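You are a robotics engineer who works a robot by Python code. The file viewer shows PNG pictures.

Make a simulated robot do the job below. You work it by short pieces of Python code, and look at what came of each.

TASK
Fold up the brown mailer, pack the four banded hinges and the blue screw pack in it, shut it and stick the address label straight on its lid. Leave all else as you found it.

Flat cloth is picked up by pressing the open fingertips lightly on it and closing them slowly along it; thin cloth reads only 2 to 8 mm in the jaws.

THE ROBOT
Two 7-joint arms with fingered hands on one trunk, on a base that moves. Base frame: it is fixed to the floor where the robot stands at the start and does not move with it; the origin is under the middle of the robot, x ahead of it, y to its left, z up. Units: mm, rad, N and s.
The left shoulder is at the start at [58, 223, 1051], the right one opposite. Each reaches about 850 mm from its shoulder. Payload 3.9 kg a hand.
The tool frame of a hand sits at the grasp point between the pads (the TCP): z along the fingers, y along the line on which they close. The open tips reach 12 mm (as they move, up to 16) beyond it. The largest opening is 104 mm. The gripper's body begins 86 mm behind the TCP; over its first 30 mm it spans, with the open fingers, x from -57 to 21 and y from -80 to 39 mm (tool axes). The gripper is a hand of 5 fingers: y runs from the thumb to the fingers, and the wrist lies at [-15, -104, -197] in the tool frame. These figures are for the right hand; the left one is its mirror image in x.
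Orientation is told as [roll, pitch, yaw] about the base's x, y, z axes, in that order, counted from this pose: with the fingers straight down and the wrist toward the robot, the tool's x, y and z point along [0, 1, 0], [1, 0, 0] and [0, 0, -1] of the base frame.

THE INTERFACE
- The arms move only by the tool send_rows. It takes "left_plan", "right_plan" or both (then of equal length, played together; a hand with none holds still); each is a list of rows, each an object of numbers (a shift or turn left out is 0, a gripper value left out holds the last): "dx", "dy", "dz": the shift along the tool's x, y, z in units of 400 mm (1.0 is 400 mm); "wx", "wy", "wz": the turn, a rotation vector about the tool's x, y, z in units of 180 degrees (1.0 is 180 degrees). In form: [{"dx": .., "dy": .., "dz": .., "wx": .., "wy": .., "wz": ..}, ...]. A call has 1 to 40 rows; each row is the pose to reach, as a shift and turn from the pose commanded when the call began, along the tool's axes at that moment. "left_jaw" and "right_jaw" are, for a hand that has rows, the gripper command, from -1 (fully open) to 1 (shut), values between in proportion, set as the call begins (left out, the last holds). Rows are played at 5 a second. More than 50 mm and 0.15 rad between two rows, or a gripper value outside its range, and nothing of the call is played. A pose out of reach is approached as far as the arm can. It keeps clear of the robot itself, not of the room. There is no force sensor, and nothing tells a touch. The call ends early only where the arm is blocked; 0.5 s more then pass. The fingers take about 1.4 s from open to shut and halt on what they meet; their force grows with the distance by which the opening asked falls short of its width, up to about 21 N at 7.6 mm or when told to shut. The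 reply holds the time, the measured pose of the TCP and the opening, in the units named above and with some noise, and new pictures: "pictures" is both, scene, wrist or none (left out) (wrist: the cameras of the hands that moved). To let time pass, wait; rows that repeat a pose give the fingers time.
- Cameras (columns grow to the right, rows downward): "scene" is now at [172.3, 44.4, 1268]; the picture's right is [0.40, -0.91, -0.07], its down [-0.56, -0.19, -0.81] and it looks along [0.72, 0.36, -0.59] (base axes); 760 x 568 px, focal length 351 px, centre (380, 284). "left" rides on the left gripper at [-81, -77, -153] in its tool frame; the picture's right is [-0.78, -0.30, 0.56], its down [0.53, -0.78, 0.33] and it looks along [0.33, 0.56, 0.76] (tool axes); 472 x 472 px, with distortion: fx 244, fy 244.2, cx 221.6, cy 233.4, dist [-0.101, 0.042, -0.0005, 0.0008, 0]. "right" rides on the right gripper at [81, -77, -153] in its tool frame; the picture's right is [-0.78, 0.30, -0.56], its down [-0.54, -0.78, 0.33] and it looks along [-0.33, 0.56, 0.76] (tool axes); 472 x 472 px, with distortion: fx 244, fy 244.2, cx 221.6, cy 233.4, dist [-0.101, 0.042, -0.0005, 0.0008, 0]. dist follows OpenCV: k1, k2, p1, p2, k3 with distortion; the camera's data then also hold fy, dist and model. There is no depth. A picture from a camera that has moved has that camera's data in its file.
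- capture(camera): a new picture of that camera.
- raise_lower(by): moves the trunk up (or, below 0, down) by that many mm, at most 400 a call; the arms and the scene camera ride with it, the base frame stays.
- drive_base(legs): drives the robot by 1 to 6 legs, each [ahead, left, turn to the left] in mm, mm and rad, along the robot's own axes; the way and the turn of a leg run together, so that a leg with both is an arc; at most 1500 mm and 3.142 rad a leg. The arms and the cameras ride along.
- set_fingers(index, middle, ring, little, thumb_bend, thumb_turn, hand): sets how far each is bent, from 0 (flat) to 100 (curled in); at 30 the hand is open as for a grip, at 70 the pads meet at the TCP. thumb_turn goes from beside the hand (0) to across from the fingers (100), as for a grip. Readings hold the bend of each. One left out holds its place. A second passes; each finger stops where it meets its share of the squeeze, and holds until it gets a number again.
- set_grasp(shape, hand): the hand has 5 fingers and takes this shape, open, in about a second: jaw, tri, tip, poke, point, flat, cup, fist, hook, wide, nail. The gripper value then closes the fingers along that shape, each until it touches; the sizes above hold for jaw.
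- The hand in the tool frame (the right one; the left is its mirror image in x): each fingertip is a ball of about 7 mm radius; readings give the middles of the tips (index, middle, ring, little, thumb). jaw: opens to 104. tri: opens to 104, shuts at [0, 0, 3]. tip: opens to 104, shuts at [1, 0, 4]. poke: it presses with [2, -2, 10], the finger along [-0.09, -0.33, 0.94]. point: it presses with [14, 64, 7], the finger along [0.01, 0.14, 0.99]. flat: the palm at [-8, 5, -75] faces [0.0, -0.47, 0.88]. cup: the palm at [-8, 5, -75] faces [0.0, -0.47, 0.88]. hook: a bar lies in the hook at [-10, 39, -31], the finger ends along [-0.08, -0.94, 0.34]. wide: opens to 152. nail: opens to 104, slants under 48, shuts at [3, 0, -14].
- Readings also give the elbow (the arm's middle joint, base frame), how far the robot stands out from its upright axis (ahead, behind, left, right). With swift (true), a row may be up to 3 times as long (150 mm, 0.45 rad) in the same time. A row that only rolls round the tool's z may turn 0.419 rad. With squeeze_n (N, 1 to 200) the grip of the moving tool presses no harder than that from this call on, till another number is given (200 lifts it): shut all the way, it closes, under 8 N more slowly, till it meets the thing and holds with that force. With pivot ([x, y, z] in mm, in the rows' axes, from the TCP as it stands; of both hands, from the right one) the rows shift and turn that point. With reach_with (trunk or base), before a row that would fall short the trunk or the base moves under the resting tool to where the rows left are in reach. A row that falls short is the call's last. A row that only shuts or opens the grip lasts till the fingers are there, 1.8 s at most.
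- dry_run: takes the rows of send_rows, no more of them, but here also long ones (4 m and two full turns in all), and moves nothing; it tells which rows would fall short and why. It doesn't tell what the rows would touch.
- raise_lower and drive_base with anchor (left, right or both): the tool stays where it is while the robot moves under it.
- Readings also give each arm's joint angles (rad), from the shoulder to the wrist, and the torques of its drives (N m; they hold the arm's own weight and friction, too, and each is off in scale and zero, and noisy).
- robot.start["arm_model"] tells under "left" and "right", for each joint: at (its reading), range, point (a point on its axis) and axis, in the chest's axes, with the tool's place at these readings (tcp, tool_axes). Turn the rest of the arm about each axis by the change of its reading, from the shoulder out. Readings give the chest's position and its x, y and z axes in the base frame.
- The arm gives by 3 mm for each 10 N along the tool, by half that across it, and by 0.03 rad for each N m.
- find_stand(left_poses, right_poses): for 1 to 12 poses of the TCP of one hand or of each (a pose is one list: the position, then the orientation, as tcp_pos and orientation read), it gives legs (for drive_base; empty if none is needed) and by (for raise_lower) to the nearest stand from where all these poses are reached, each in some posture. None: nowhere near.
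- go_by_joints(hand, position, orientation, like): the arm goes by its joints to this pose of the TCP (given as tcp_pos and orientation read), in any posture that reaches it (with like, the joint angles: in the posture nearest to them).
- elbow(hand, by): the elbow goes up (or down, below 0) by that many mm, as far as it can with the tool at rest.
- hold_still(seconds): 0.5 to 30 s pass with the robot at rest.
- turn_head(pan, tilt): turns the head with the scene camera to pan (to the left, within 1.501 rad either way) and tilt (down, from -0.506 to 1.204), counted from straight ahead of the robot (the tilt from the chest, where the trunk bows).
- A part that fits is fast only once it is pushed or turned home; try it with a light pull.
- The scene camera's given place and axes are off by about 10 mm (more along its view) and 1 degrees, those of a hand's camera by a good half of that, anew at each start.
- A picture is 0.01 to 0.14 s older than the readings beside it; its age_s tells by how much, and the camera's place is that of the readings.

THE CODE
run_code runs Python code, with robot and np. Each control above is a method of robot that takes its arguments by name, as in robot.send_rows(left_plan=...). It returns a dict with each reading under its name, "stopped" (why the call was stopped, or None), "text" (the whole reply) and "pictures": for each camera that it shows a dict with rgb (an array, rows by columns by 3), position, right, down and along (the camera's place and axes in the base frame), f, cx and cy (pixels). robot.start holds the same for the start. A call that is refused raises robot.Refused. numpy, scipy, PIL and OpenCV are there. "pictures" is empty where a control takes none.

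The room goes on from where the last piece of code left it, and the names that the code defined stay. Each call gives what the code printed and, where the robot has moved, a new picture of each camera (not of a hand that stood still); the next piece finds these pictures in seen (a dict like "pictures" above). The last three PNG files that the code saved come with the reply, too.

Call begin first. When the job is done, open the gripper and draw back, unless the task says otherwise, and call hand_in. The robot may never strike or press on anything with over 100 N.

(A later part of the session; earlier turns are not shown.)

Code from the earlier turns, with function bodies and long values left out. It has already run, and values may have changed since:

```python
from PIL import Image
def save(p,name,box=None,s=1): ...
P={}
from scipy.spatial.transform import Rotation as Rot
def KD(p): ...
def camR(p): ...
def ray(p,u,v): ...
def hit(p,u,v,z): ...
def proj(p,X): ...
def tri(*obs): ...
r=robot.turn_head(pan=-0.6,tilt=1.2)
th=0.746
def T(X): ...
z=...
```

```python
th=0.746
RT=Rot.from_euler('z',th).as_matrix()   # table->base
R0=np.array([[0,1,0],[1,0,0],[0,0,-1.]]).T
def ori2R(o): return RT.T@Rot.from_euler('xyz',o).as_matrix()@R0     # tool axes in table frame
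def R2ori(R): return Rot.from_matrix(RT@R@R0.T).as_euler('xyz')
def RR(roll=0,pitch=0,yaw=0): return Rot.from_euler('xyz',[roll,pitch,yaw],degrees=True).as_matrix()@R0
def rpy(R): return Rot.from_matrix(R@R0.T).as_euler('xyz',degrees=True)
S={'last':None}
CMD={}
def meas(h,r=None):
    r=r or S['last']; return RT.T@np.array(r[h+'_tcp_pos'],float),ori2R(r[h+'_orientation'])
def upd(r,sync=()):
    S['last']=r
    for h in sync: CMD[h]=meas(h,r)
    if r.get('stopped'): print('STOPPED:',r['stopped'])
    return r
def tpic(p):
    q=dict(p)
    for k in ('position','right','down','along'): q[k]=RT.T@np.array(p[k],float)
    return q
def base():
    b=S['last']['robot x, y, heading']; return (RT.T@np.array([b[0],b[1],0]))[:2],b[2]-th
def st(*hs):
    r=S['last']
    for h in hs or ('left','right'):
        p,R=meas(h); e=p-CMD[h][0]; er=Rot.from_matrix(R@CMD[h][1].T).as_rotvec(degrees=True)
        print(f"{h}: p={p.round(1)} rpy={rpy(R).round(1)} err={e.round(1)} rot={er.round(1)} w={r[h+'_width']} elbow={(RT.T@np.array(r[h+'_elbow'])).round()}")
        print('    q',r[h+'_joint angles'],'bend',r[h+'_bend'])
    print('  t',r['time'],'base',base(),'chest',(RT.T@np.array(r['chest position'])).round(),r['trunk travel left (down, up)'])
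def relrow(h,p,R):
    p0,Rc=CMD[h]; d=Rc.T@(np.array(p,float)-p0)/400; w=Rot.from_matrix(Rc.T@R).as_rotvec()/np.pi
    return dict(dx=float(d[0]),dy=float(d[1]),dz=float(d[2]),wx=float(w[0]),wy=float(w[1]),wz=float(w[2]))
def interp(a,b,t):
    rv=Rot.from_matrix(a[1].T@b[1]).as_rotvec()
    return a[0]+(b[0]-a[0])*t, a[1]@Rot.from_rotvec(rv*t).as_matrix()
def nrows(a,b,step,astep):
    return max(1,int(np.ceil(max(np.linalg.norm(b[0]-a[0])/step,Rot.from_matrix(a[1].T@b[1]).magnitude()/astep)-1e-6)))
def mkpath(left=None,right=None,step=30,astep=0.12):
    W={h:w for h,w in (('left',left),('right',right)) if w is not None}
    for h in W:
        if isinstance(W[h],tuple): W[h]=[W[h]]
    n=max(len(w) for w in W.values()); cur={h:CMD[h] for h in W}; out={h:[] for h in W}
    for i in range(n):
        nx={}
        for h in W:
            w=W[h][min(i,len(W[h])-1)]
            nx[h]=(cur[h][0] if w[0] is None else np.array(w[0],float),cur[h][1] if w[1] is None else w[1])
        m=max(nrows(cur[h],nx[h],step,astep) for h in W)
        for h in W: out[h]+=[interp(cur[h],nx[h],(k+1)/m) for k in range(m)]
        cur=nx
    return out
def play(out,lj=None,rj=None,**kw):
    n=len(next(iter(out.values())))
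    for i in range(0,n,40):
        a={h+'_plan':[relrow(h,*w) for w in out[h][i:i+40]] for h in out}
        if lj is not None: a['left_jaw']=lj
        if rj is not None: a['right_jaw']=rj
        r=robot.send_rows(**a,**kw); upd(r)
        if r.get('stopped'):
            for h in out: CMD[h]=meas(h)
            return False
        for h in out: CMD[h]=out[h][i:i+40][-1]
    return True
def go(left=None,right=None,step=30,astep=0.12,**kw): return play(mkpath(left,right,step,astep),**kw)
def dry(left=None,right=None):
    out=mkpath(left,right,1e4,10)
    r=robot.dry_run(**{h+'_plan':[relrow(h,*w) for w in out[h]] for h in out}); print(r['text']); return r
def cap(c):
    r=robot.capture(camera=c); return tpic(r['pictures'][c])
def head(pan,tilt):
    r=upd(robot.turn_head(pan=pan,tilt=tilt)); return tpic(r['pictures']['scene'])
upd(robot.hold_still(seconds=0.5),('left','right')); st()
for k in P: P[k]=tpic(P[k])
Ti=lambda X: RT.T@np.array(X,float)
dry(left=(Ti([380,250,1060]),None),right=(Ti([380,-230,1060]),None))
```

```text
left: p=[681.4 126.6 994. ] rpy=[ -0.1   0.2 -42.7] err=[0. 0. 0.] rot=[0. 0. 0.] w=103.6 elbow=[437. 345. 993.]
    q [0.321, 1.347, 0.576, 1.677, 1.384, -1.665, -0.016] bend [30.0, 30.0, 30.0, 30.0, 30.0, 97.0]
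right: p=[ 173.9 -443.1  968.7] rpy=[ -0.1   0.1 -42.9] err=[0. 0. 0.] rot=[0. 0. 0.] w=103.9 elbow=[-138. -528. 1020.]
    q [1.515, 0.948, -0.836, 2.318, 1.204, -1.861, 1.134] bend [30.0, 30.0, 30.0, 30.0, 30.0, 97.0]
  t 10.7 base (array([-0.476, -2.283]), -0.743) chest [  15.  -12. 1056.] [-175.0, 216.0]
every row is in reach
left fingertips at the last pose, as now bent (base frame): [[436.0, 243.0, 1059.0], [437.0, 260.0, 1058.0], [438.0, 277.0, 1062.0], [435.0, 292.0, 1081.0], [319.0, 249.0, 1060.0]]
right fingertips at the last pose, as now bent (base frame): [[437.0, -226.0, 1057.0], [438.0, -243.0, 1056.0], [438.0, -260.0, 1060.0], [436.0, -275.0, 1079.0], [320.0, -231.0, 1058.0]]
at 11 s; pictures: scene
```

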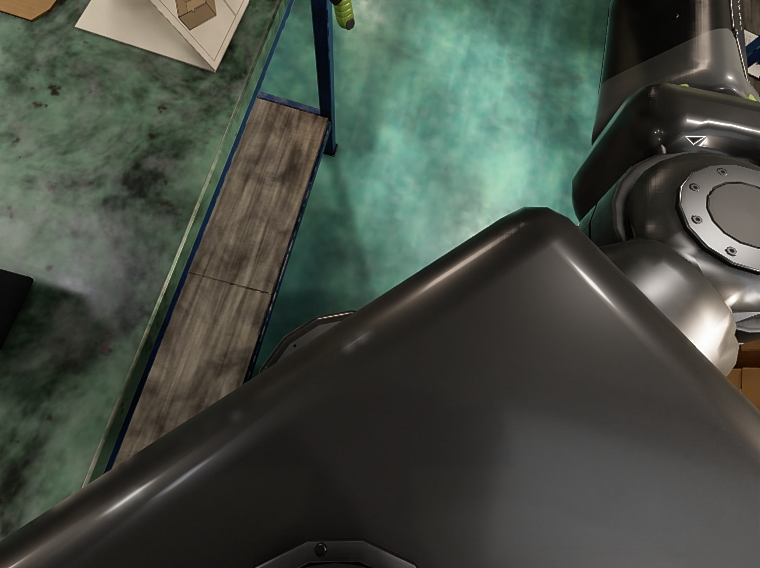

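```python
upd(robot.raise_lower(by=200),('left','right')); st()
z=CMD['right'][0][2]
go(left=(Ti([400,260,z]),None),right=(Ti([400,-260,z]),None)); st()
r=upd(robot.drive_base(legs=[[-66,-61,0],[0,0,0.743]]),('left','right')); st(); print(r['text'])
P['s7']=head(-0.3,0.85); save(P['s7'],'a.png',s=2)
```

```text
left: p=[ 680.6  127.1 1194.7] rpy=[  0.    0.2 -42.8] err=[0. 0. 0.] rot=[0. 0. 0.] w=103.6 elbow=[ 412.  358. 1220.]
    q [0.597, 1.379, 0.028, 1.56, 1.379, -1.546, -0.017] bend [30.0, 30.0, 30.0, 30.0, 30.0, 97.0]
right: p=[ 173.3 -442.7 1167. ] rpy=[  0.1  -0.1 -42.7] err=[0. 0. 0.] rot=[0. 0. 0.] w=103.9 elbow=[-139. -493. 1190.]
    q [1.21, 0.833, -0.731, 2.175, 1.042, -1.878, 0.981] bend [30.0, 30.0, 30.0, 30.0, 30.0, 97.0]
  t 13.9 base (array([-0.476, -2.283]), -0.743) chest [ -21.   21. 1259.] [-375.0, 16.0]
left: p=[ 470.   -79.  1168.8] rpy=[  0.1   0.1 -42.8] err=[-0.2  1.5  1.8] rot=[ 0.  -0.1 -0. ] w=103.6 elbow=[ 469.  248. 1200.]
    q [1.136, 1.04, -0.627, 2.255, 1.161, -1.805, 0.92] bend [30.0, 30.0, 30.0, 30.0, 30.0, 97.0]
right: p=[ 116.2 -464.7 1166.7] rpy=[  0.1  -0.  -42.7] err=[-1.1 -2.2 -0.3] rot=[ 0.   0.1 -0. ] w=103.9 elbow=[-222. -487. 1219.]
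    q [1.208, 1.096, -0.726, 2.251, 1.19, -1.733, 0.941] bend [30.0, 30.0, 30.0, 30.0, 30.0, 97.0]
  t 17.1 base (array([-0.476, -2.283]), -0.743) chest [ -20.   19. 1260.] [-375.0, 16.0]
left: p=[ 307.4  263.8 1169.2] rpy=[0.  0.1 0.3] err=[0. 0. 0.] rot=[0. 0. 0.] w=103.6 elbow=[  84.  500. 1199.]
    q [1.136, 1.04, -0.627, 2.255, 1.161, -1.805, 0.92] bend [30.0, 30.0, 30.0, 30.0, 30.0, 97.0]
right: p=[ 312.3 -258.1 1168.8] rpy=[ 0.1 -0.1  0.5] err=[0. 0. 0.] rot=[0. 0. 0.] w=103.9 elbow=[  80. -507. 1216.]
    q [1.208, 1.094, -0.726, 2.251, 1.19, -1.735, 0.941] bend [30.0, 30.0, 30.0, 30.0, 30.0, 97.0]
  t 20.2 base (array([-88.55 ,  -1.226]), 0.010000000000000009) chest [-120.    1. 1259.] [-374.0, 17.0]
time: 20.2
left_tcp_pos: [46.7, 402.4, 1169.2]
left_orientation: [0.0, 0.002, 0.752]
left_width: 103.6
left_shape: jaw
left_bend: [30.0, 30.0, 30.0, 30.0, 30.0, 97.0]
left_fingertips: [[-5.5, 57.3, 2.5], [11.0, 58.9, 4.0], [28.5, 59.5, -0.3], [42.4, 56.1, -19.0], [-0.2, -59.3, 1.5]]
left_joint angles: [1.136, 1.04, -0.627, 2.255, 1.161, -1.805, 0.92]
left_joint torques: [10.44, 3.32, 5.08, -0.31, -0.62, 0.43, 0.1]
left_elbow: [-278.2, 424.1, 1199.1]
right_tcp_pos: [404.5, 22.4, 1168.8]
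right_orientation: [0.002, -0.001, 0.754]
right_width: 103.9
right_shape: jaw
right_bend: [30.0, 30.0, 30.0, 30.0, 30.0, 97.0]
right_fingertips: [[6.5, 57.8, 3.0], [-11.4, 58.9, 4.9], [-28.1, 59.1, 0.0], [-43.2, 56.5, -19.0], [0.7, -58.7, 2.2]]
right_joint angles: [1.208, 1.094, -0.726, 2.251, 1.19, -1.735, 0.941]
right_joint torques: [11.57, 2.27, 4.46, -0.25, -0.55, 0.64, 0.14]
right_elbow: [403.1, -317.7, 1215.6]
trunk travel left (down, up): [-374.0, 17.0]
robot x, y, heading: [-64.2, -61.0, 0.756]
stands out: [476.0, 315.0, 578.0, 585.0]
chest position: [-88.5, -80.8, 1259.1]
chest axes: [[0.7291, 0.6844, -0.0023], [-0.6844, 0.7291, 0.0002], [0.0018, 0.0014, 1.0]]
head pan, tilt: [-0.6, 1.199]
at 21 s; pictures: scene, right, left, a.png
```

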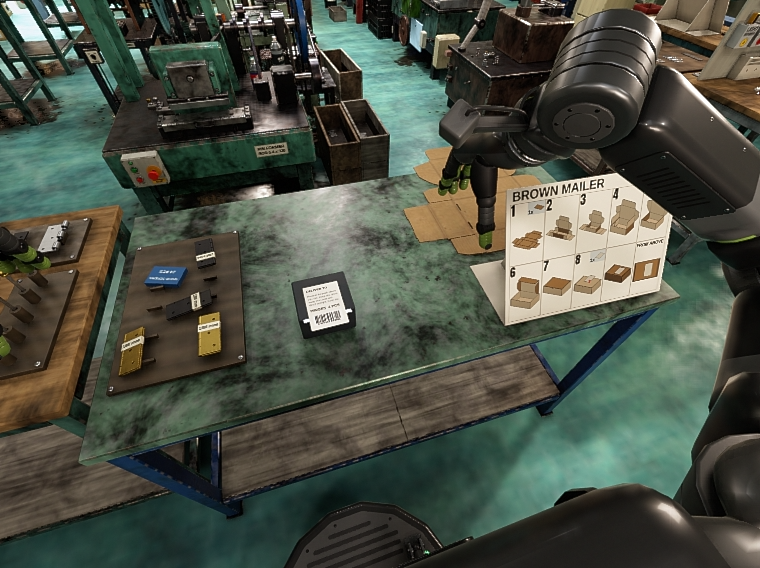

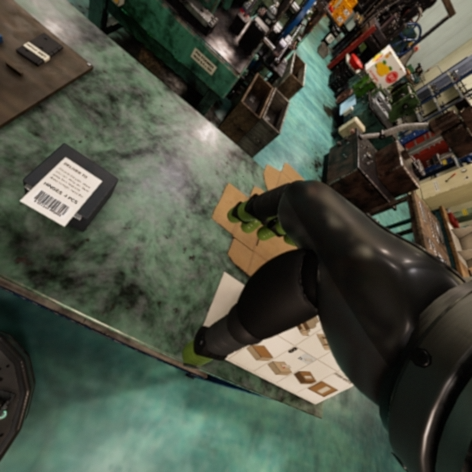

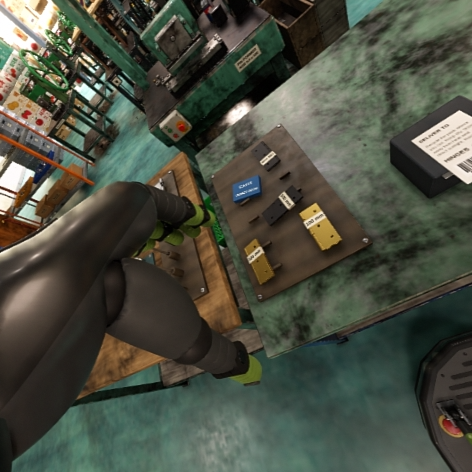

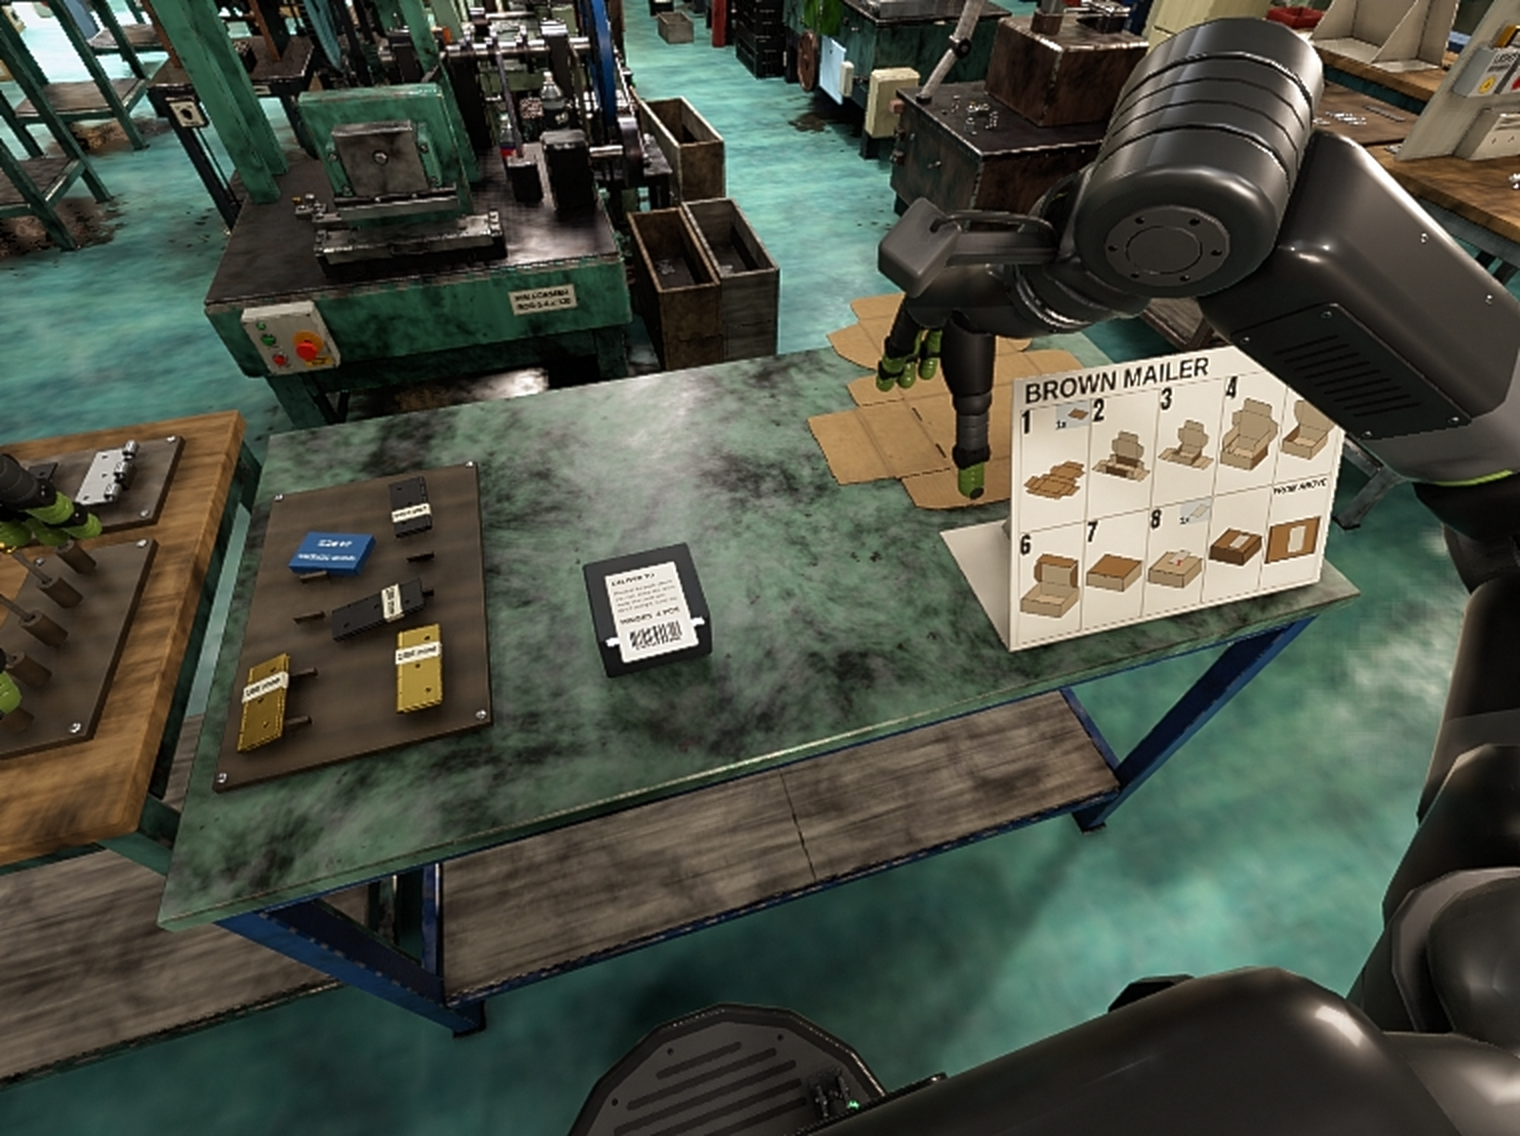

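```python
CAL=[]
def calcap(cs=('scene','left','right')):
    for c in cs:
        p=cap(c);p['cam']=c;CAL.append(p)
calcap()
head(0.1,0.85);calcap(['scene'])
upd(robot.drive_base(legs=[[0,-280,0]]),('left','right'));head(0,0.85);calcap()
upd(robot.drive_base(legs=[[0,-300,0]]),('left','right'));head(0,0.8);calcap(); st()
save(CAL[-3],'a.png',s=2); save(CAL[-3],'b.png',box=(230,130,560,400),s=4)
```

```text
left: p=[ 311.8 -320.7 1167.8] rpy=[0.2 0.1 0.1] err=[ 0.4  1.9 -2.5] rot=[-0.2 -0.1  0. ] w=103.6 elbow=[  90.  -80. 1200.]
    q [1.136, 1.04, -0.627, 2.255, 1.161, -1.805, 0.92] bend [30.0, 30.0, 30.0, 30.0, 30.0, 97.0]
right: p=[ 314.1 -840.5 1168.1] rpy=[0.1 0.  0.1] err=[-2.2  4.5  1.5] rot=[-0.3  0.1 -0.1] w=103.9 elbow=[   84. -1090.  1218.]
    q [1.208, 1.096, -0.726, 2.251, 1.19, -1.733, 0.941] bend [30.0, 30.0, 30.0, 30.0, 30.0, 97.0]
  t 29.4 base (array([ -83.935, -579.694]), 0.007000000000000006) chest [-115. -580. 1260.] [-374.0, 17.0]
at 29 s; pictures: scene, right, left, a.png, b.png
```

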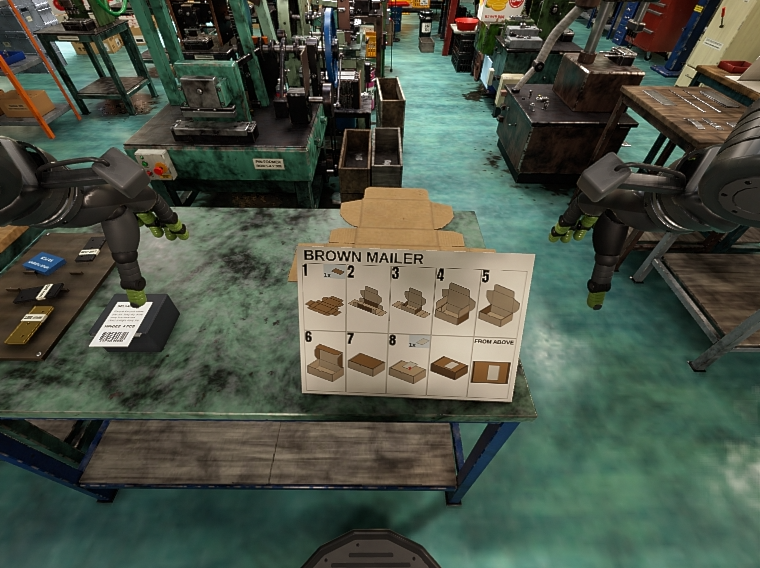

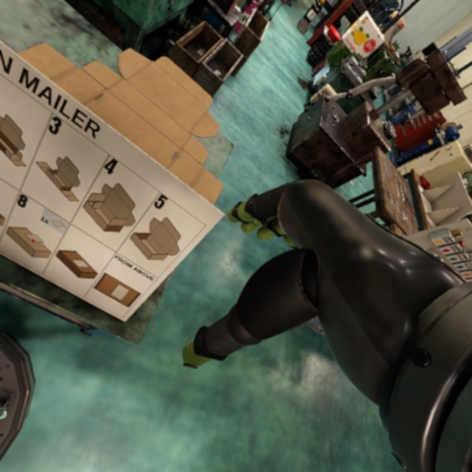

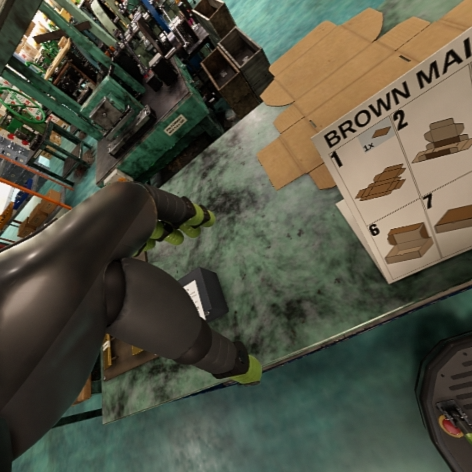

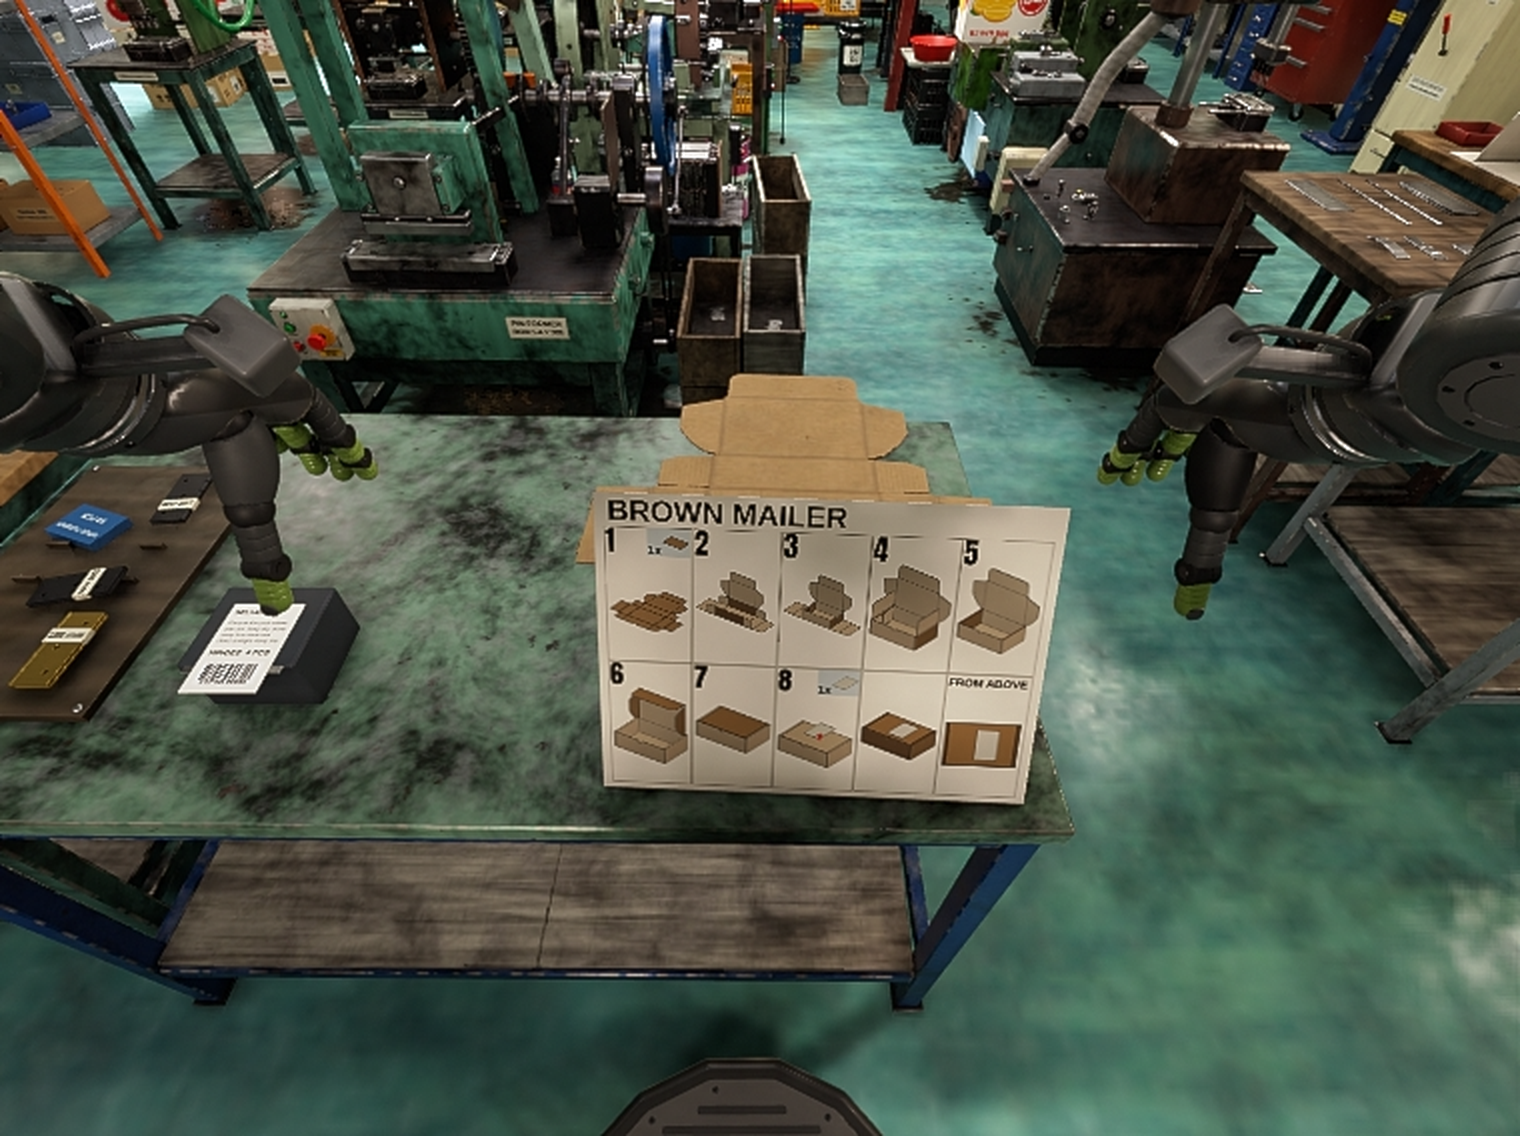

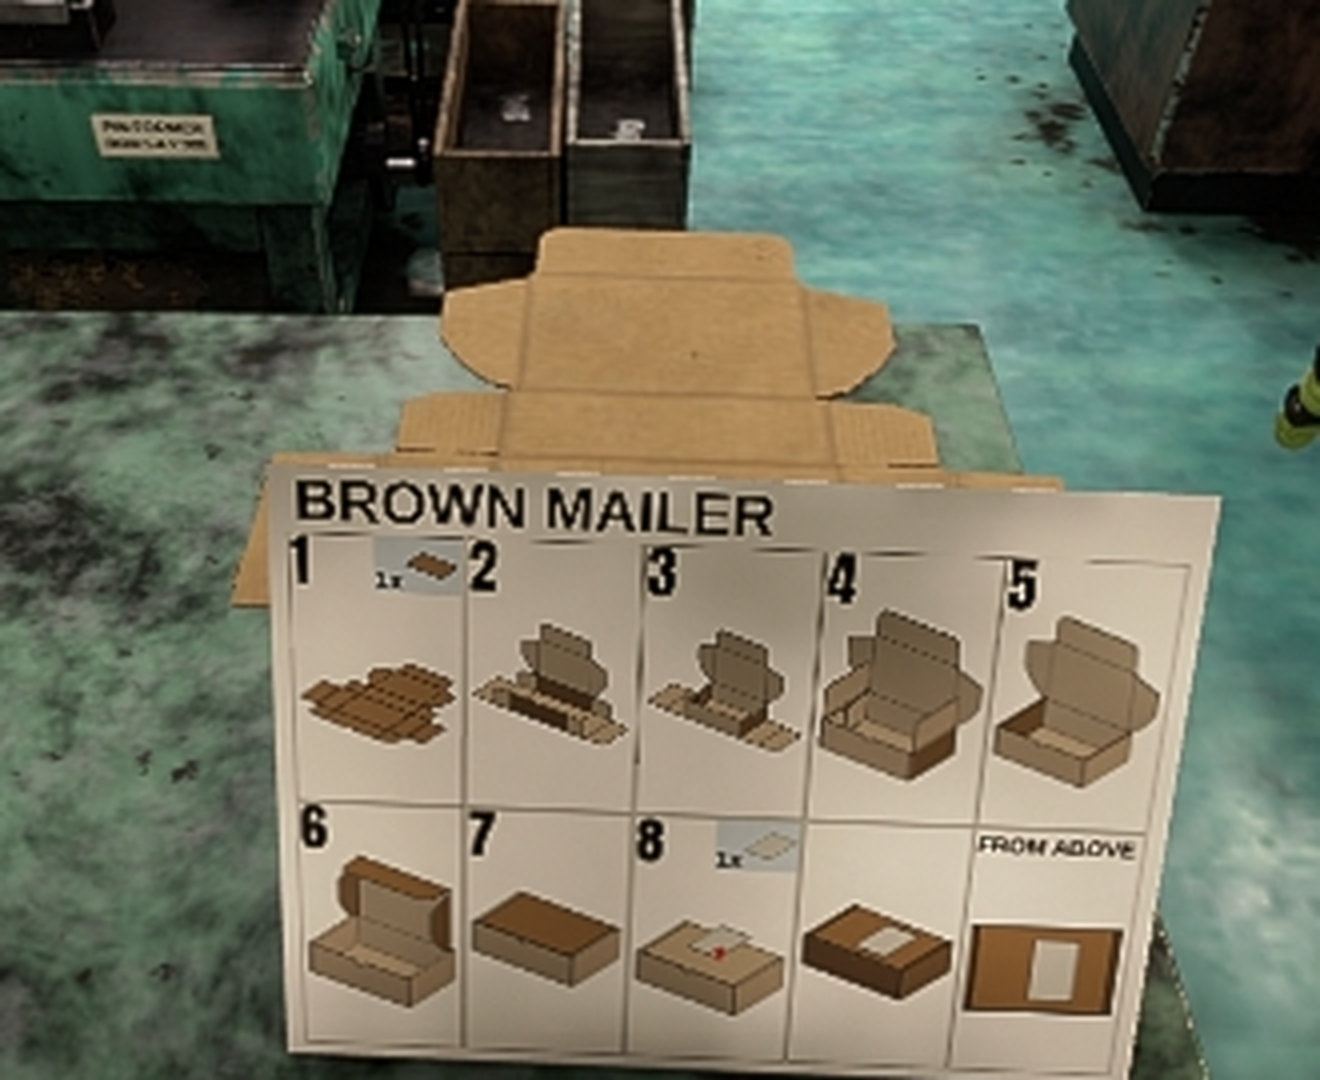

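```python
upd(robot.raise_lower(by=-130),('left','right')); st()
upd(robot.raise_lower(by=-190,anchor='both'),('left','right')); st()
p=head(0,0.35);p['cam']='scene';CAL.append(p); print(p['position'])
save(p,'a.png',s=2)
```

```text
left: p=[ 312.  -320.  1040.4] rpy=[ 0.2 -0.1  0.1] err=[0. 0. 0.] rot=[0. 0. 0.] w=103.6 elbow=[ 114.  -83. 1053.]
    q [1.14, 1.014, -0.494, 2.323, 1.18, -1.897, 0.934] bend [30.0, 30.0, 30.0, 30.0, 30.0, 97.0]
right: p=[ 315.2 -840.9 1038.5] rpy=[ 0.2 -0.2  0.2] err=[0. 0. 0.] rot=[0. 0. 0.] w=103.9 elbow=[  110. -1083.  1060.]
    q [1.157, 1.051, -0.527, 2.32, 1.194, -1.852, 0.942] bend [30.0, 30.0, 30.0, 30.0, 30.0, 97.0]
  t 31.6 base (array([ -83.935, -579.694]), 0.007000000000000006) chest [ -92. -580. 1129.] [-244.0, 147.0]
left: p=[ 312.  -319.5 1040.6] rpy=[0.2 0.1 0.1] err=[0. 0. 0.] rot=[0. 0. 0.] w=103.6 elbow=[ 157.  -79. 1044.]
    q [2.176, 1.061, -0.869, 2.142, 1.67, -2.009, 1.045] bend [30.0, 30.0, 30.0, 30.0, 30.0, 97.0]
right: p=[ 315.4 -843.2 1039.1] rpy=[ 0.2 -0.1  0.2] err=[0. 0. 0.] rot=[0. 0. 0.] w=103.9 elbow=[  164. -1082.  1041.]
    q [2.155, 1.066, -0.85, 2.142, 1.663, -2.009, 1.04] bend [30.0, 30.0, 30.0, 30.0, 30.0, 97.0]
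  t 35.3 base (array([ -84.008, -579.626]), 0.007000000000000006) chest [ -34. -580.  985.] [-111.0, 280.0]
[ 155.967 -579.862 1188.2  ]
at 37 s; pictures: scene, right, left, a.png
```

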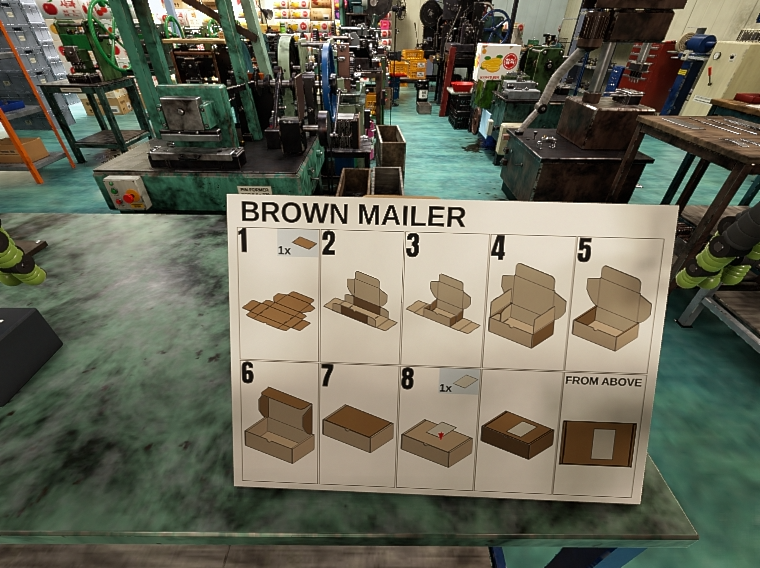

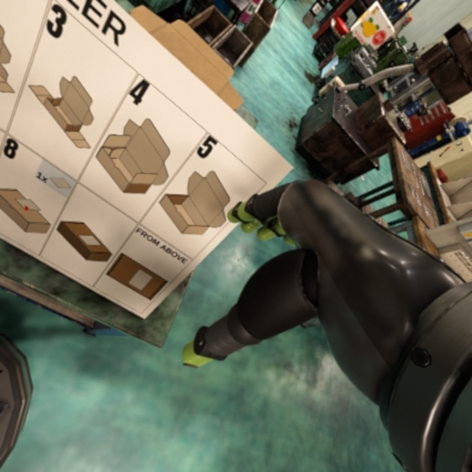

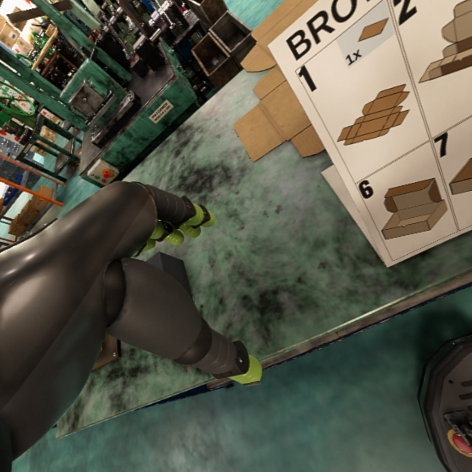

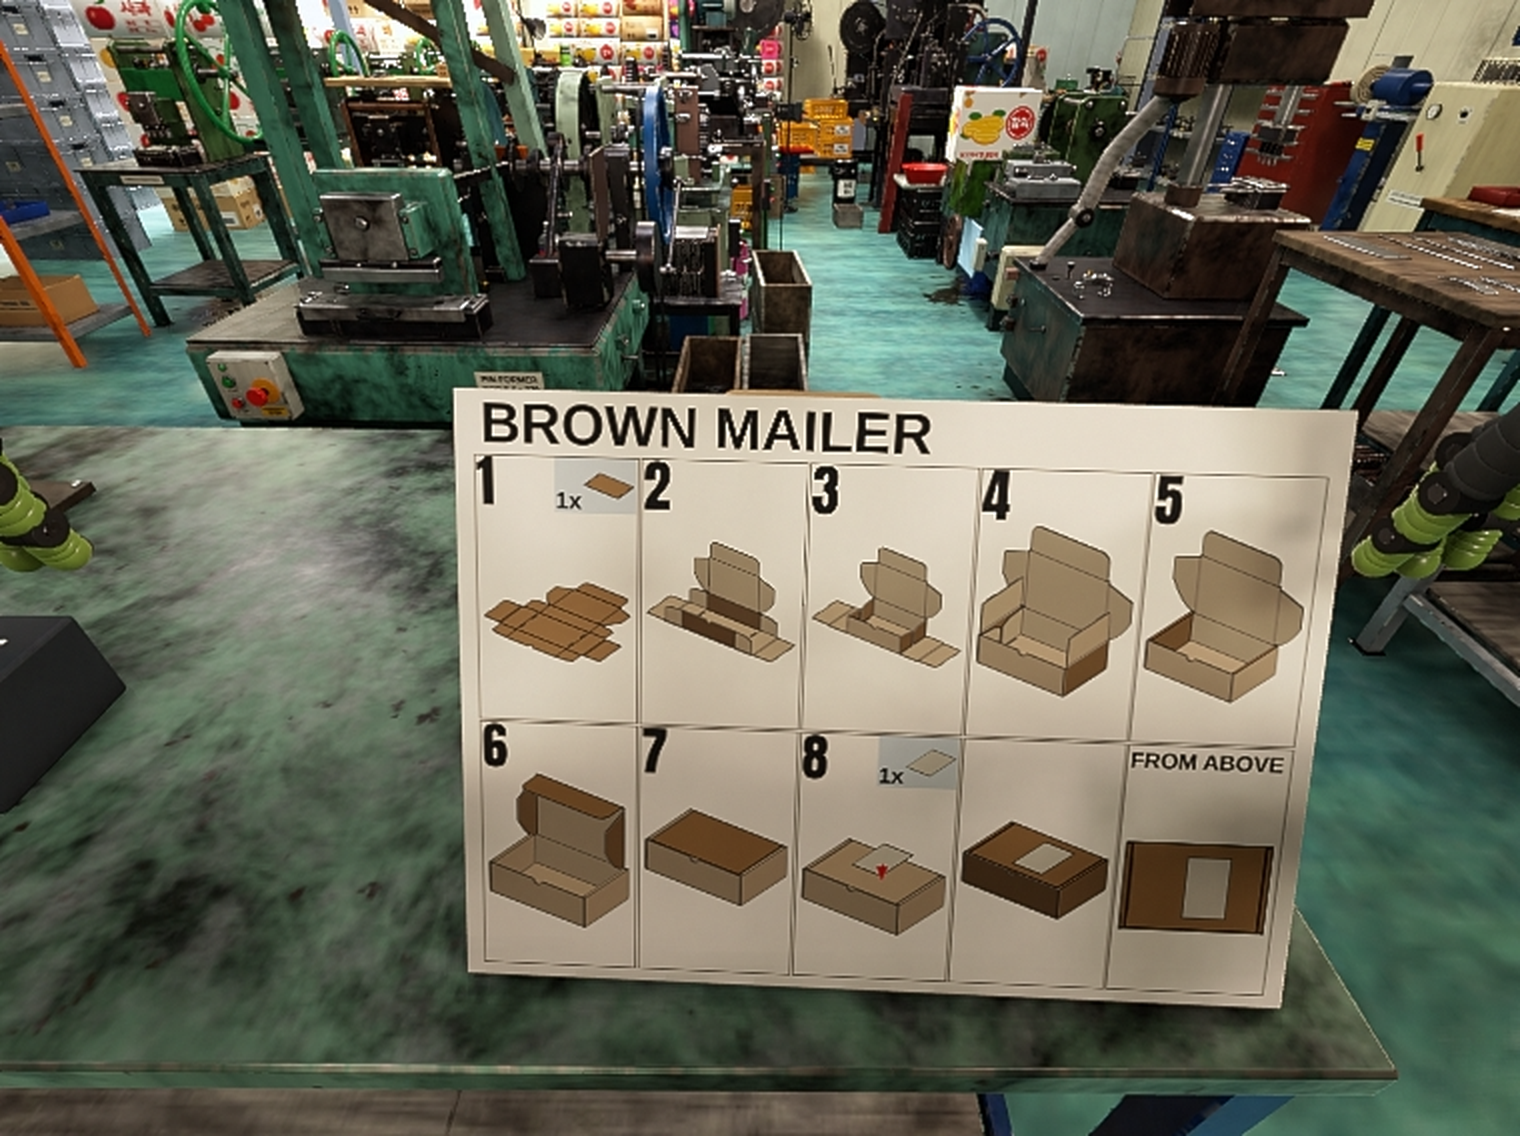

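```python
ims=[cap('scene')['rgb'].astype(float) for i in range(5)]
m=np.mean(ims,0).astype(np.uint8); P['card']=m
save(m,'a.png',box=(236,240,490,365),s=6);save(m,'b.png',box=(470,240,670,365),s=7);save(m,'c.png',box=(236,370,646,490),s=4)
calcap(['left','right'])
upd(robot.raise_lower(by=140,anchor='both'),('left','right'))
upd(robot.raise_lower(by=135),('left','right')); st()
```

```text
left: p=[ 311.2 -319.4 1175.5] rpy=[0.2 0.2 0.1] err=[0. 0. 0.] rot=[0. 0. 0.] w=103.6 elbow=[  75.  -71. 1230.]
    q [1.215, 1.107, -0.757, 2.264, 1.189, -1.716, 0.955] bend [30.0, 30.0, 30.0, 30.0, 30.0, 97.0]
right: p=[ 314.9 -841.7 1173.4] rpy=[ 0.2 -0.1  0.2] err=[0. 0. 0.] rot=[0. 0. 0.] w=103.9 elbow=[   80. -1088.  1232.]
    q [1.197, 1.112, -0.745, 2.262, 1.183, -1.705, 0.948] bend [30.0, 30.0, 30.0, 30.0, 30.0, 97.0]
  t 41.6 base (array([ -84.008, -579.626]), 0.007000000000000006) chest [-116. -580. 1274.] [-386.0, 5.0]
at 42 s; pictures: scene, right, left, a.png, b.png, c.png
```

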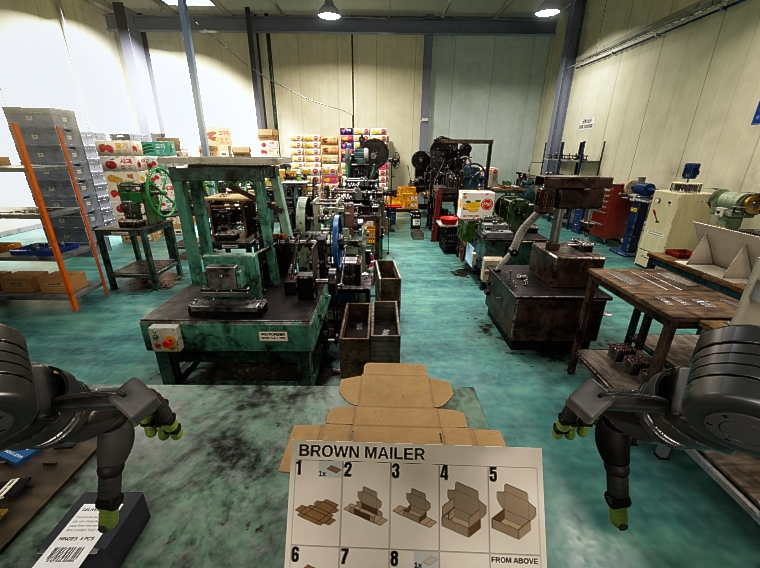

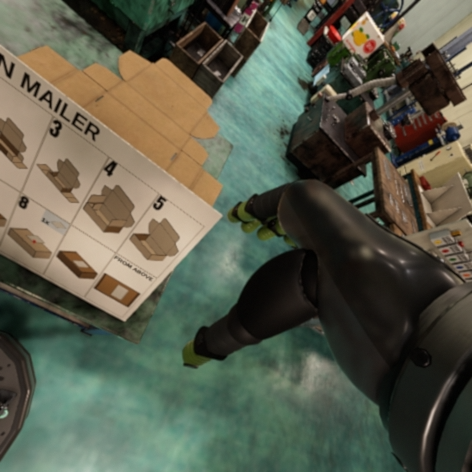

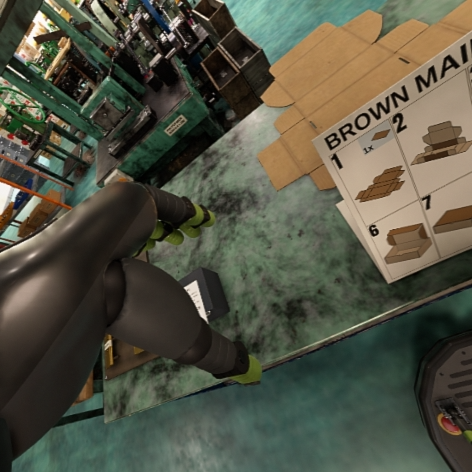

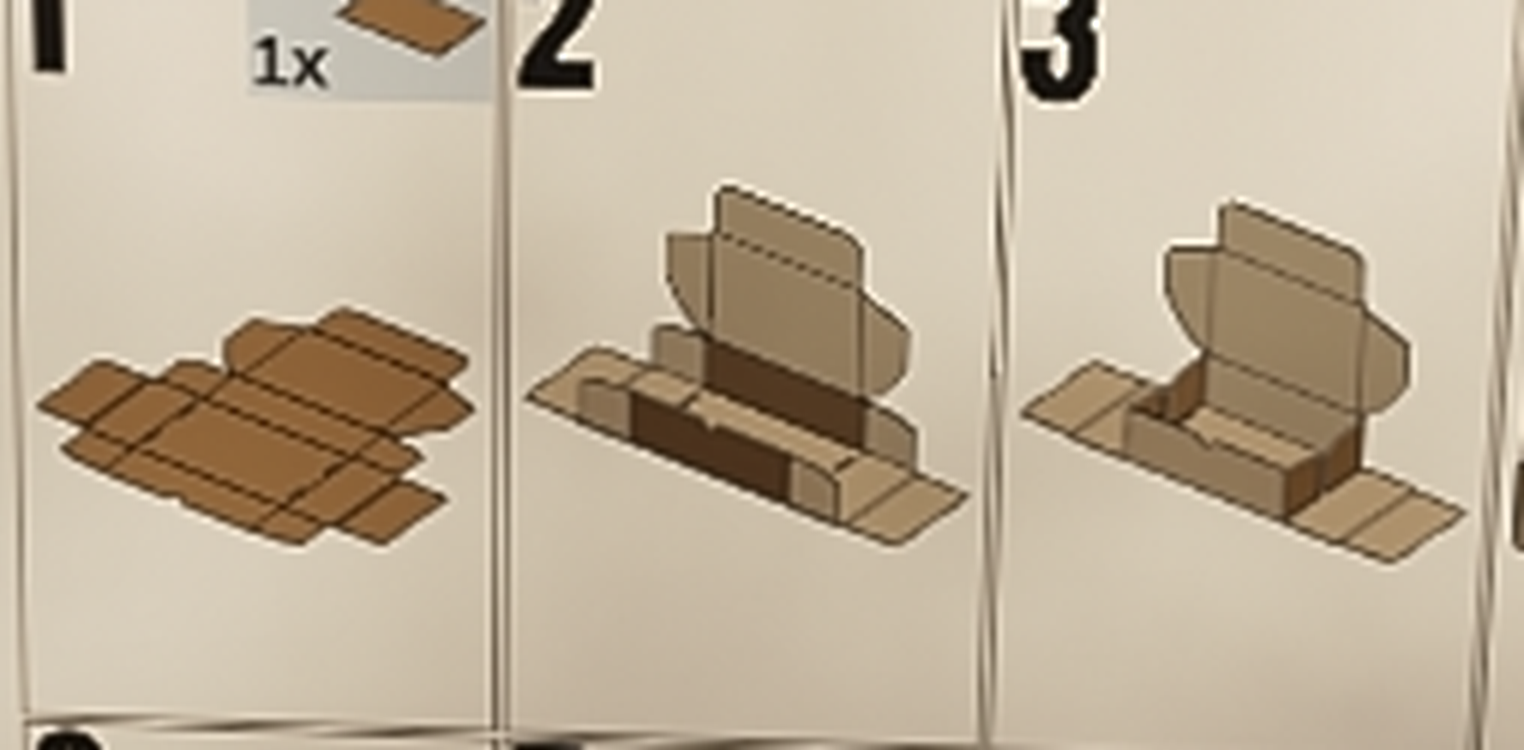

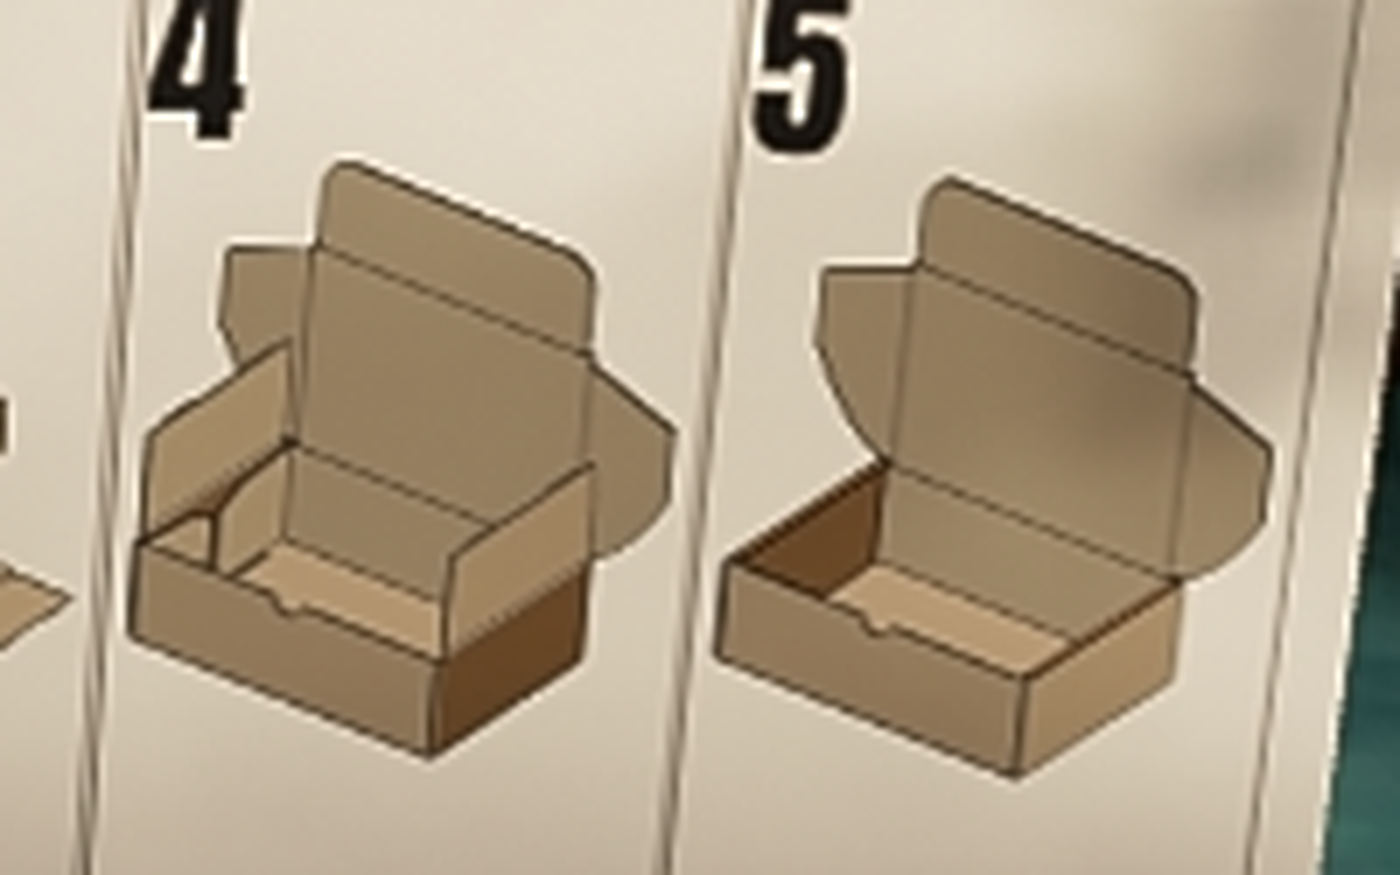

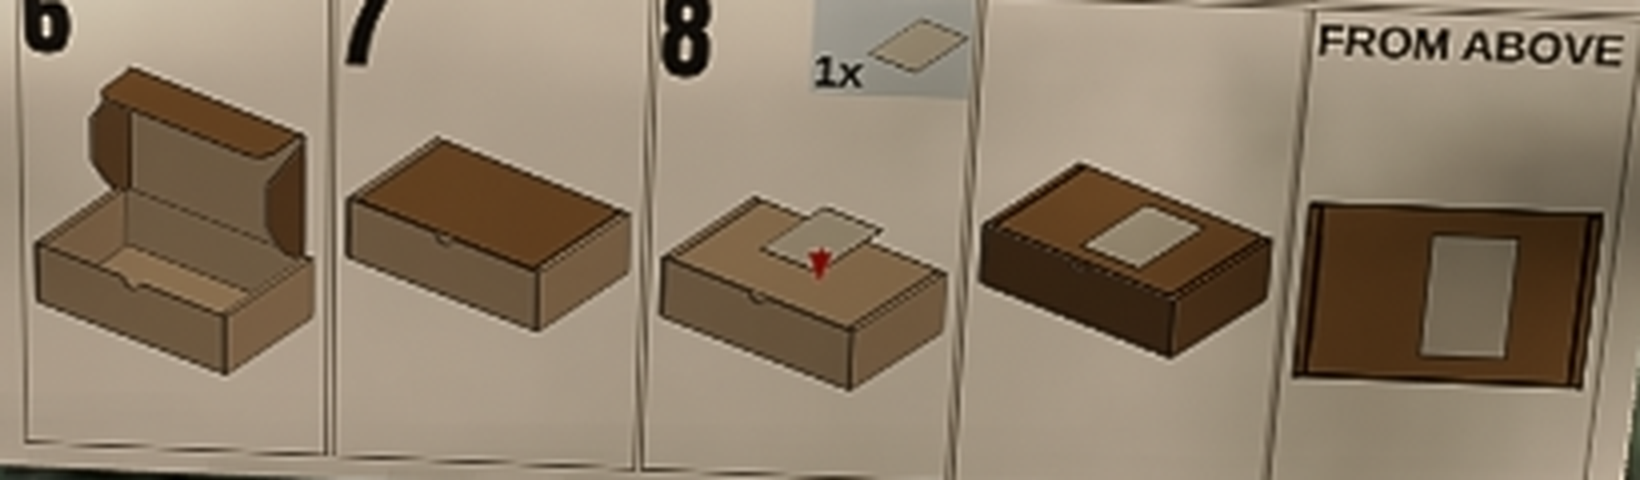

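```python
upd(robot.drive_base(legs=[[50,400,-0.007]]),('left','right'));head(0,0.8);calcap(); st()
for L,Rr in [ ((( 560,100,1080),RR(0,-20,0)),((520,-250,1100),RR(0,-20,20))),
              ((( 620,150,1000),RR(0,-10,-30)),((560,-280,1000),RR(0,-10,30))),
              ((( 680,50,980),RR(20,-30,-10)),((660,-260,980),RR(-10,-30,30))),
              ((( 520,220,980),RR(-10,-20,20)),((450,-260,980),RR(10,-20,10))),
              ]:
    ok=go(left=L,right=Rr,step=45,astep=0.14); st()
    if not ok: break
    robot.hold_still(seconds=0.5);calcap()
def montage(ps,name,cols=3,s=1):
    ims=[Image.fromarray(p['rgb'] if isinstance(p,dict) else p) for p in ps]
    w=max(i.width for i in ims);h=max(i.height for i in ims)
    M=Image.new('RGB',(w*cols,h*((len(ims)+cols-1)//cols)))
    for k,i in enumerate(ims): M.paste(i,((k%cols)*w,(k//cols)*h))
    if s!=1: M=M.resize((int(M.width*s),int(M.height*s)),Image.LANCZOS)
    M.save(name)
montage([p for p in CAL[-12:] if p['cam']=='left']+[p for p in CAL[-12:] if p['cam']=='right'],'a.png',4)
```

```text
left: p=[ 364.1   73.5 1175.8] rpy=[ 0.1  0.2 -0.3] err=[0.2 0.1 0.7] rot=[ 0.1 -0.  -0. ] w=103.6 elbow=[ 130.  320. 1232.]
    q [1.216, 1.107, -0.759, 2.264, 1.189, -1.717, 0.953] bend [30.0, 30.0, 30.0, 30.0, 30.0, 97.0]
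right: p=[ 364.2 -449.2 1175.4] rpy=[ 0.1  0.  -0.1] err=[ 0.8 -1.5  0.1] rot=[0. 0. 0.] w=103.9 elbow=[ 124. -699. 1231.]
    q [1.199, 1.112, -0.745, 2.26, 1.185, -1.707, 0.946] bend [30.0, 30.0, 30.0, 30.0, 30.0, 97.0]
  t 46.0 base (array([ -36.063, -187.394]), -0.0020000000000000018) chest [ -64. -187. 1273.] [-388.0, 4.0]
left: p=[ 561.5  100.9 1082.5] rpy=[  0.1 -20.    0. ] err=[1.5 0.9 2.5] rot=[0.1 0.  0. ] w=103.6 elbow=[ 160.  290. 1170.]
    q [0.976, 0.93, -0.894, 1.782, 0.595, -1.052, 0.801] bend [30.0, 30.0, 30.0, 30.0, 30.0, 97.0]
right: p=[ 521.3 -252.  1100. ] rpy=[ -0.1 -19.9  20. ] err=[ 1.3 -2.   0. ] rot=[-0.1  0.  -0. ] w=104.0 elbow=[ 227. -572. 1152.]
    q [1.087, 0.576, -1.033, 1.881, 0.553, -1.194, 0.798] bend [30.0, 30.0, 30.0, 30.0, 30.0, 97.0]
  t 48.5 base (array([ -36.063, -187.394]), -0.0020000000000000018) chest [ -62. -185. 1274.] [-388.0, 4.0]
left: p=[ 621.3  150.2 1003.3] rpy=[ -0.1  -9.8 -30.1] err=[1.3 0.2 3.3] rot=[ 0.1  0.2 -0.1] w=103.6 elbow=[ 205.  250. 1174.]
    q [1.108, 0.752, -0.939, 0.988, 1.508, -0.885, -0.536] bend [30.0, 30.0, 30.0, 30.0, 30.0, 97.0]
right: p=[ 560.8 -280.  1001.2] rpy=[  0.2 -10.3  29.9] err=[0.8 0.  1.2] rot=[ 0.3 -0.2 -0.1] w=104.0 elbow=[ 226. -569. 1144.]
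    q [1.059, 0.565, -1.094, 1.518, 0.864, -0.927, 0.367] bend [30.0, 30.0, 30.0, 30.0, 30.0, 97.0]
  t 50.4 base (array([ -36.063, -187.394]), -0.0020000000000000018) chest [ -62. -185. 1274.] [-388.0, 4.0]
left: p=[680.5  51.1 982.2] rpy=[ 20.2 -30.   -9.9] err=[0.5 1.1 2.2] rot=[ 0.1 -0.   0.2] w=103.6 elbow=[ 219.  170. 1094.]
    q [0.883, 0.461, -0.89, 1.216, -0.082, -0.757, 0.754] bend [30.0, 30.0, 30.0, 30.0, 30.0, 97.0]
right: p=[ 660.5 -262.4  981. ] rpy=[ -9.6 -30.1  29.9] err=[ 0.5 -2.4  1. ] rot=[0.4 0.1 0.1] w=104.0 elbow=[ 231. -513. 1103.]
    q [0.962, 0.374, -1.037, 1.199, 0.379, -0.499, 0.464] bend [30.0, 30.0, 30.0, 30.0, 30.0, 97.0]
  t 53.2 base (array([ -36.137, -187.326]), -0.0020000000000000018) chest [ -62. -186. 1274.] [-388.0, 4.0]
left: p=[521.1 219.4 982. ] rpy=[-10.  -20.1  20.1] err=[ 1.1 -0.6  2. ] rot=[ 0.1 -0.1  0.1] w=103.6 elbow=[  66.  319. 1134.]
    q [0.469, 1.073, -0.597, 1.751, 0.38, -0.819, 1.117] bend [30.0, 30.0, 30.0, 30.0, 30.0, 97.0]
right: p=[ 448.2 -260.2  981. ] rpy=[  9.9 -20.2  10.1] err=[-1.8 -0.2  1. ] rot=[-0.1 -0.2  0. ] w=104.0 elbow=[ 131. -577. 1040.]
    q [0.541, 0.583, -0.841, 2.059, 0.187, -1.108, 0.925] bend [30.0, 30.0, 30.0, 30.0, 30.0, 97.0]
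  t 55.6 base (array([ -36.063, -187.394]), -0.0020000000000000018) chest [ -63. -185. 1274.] [-388.0, 4.0]
at 56 s; pictures: scene, right, left, a.png
```

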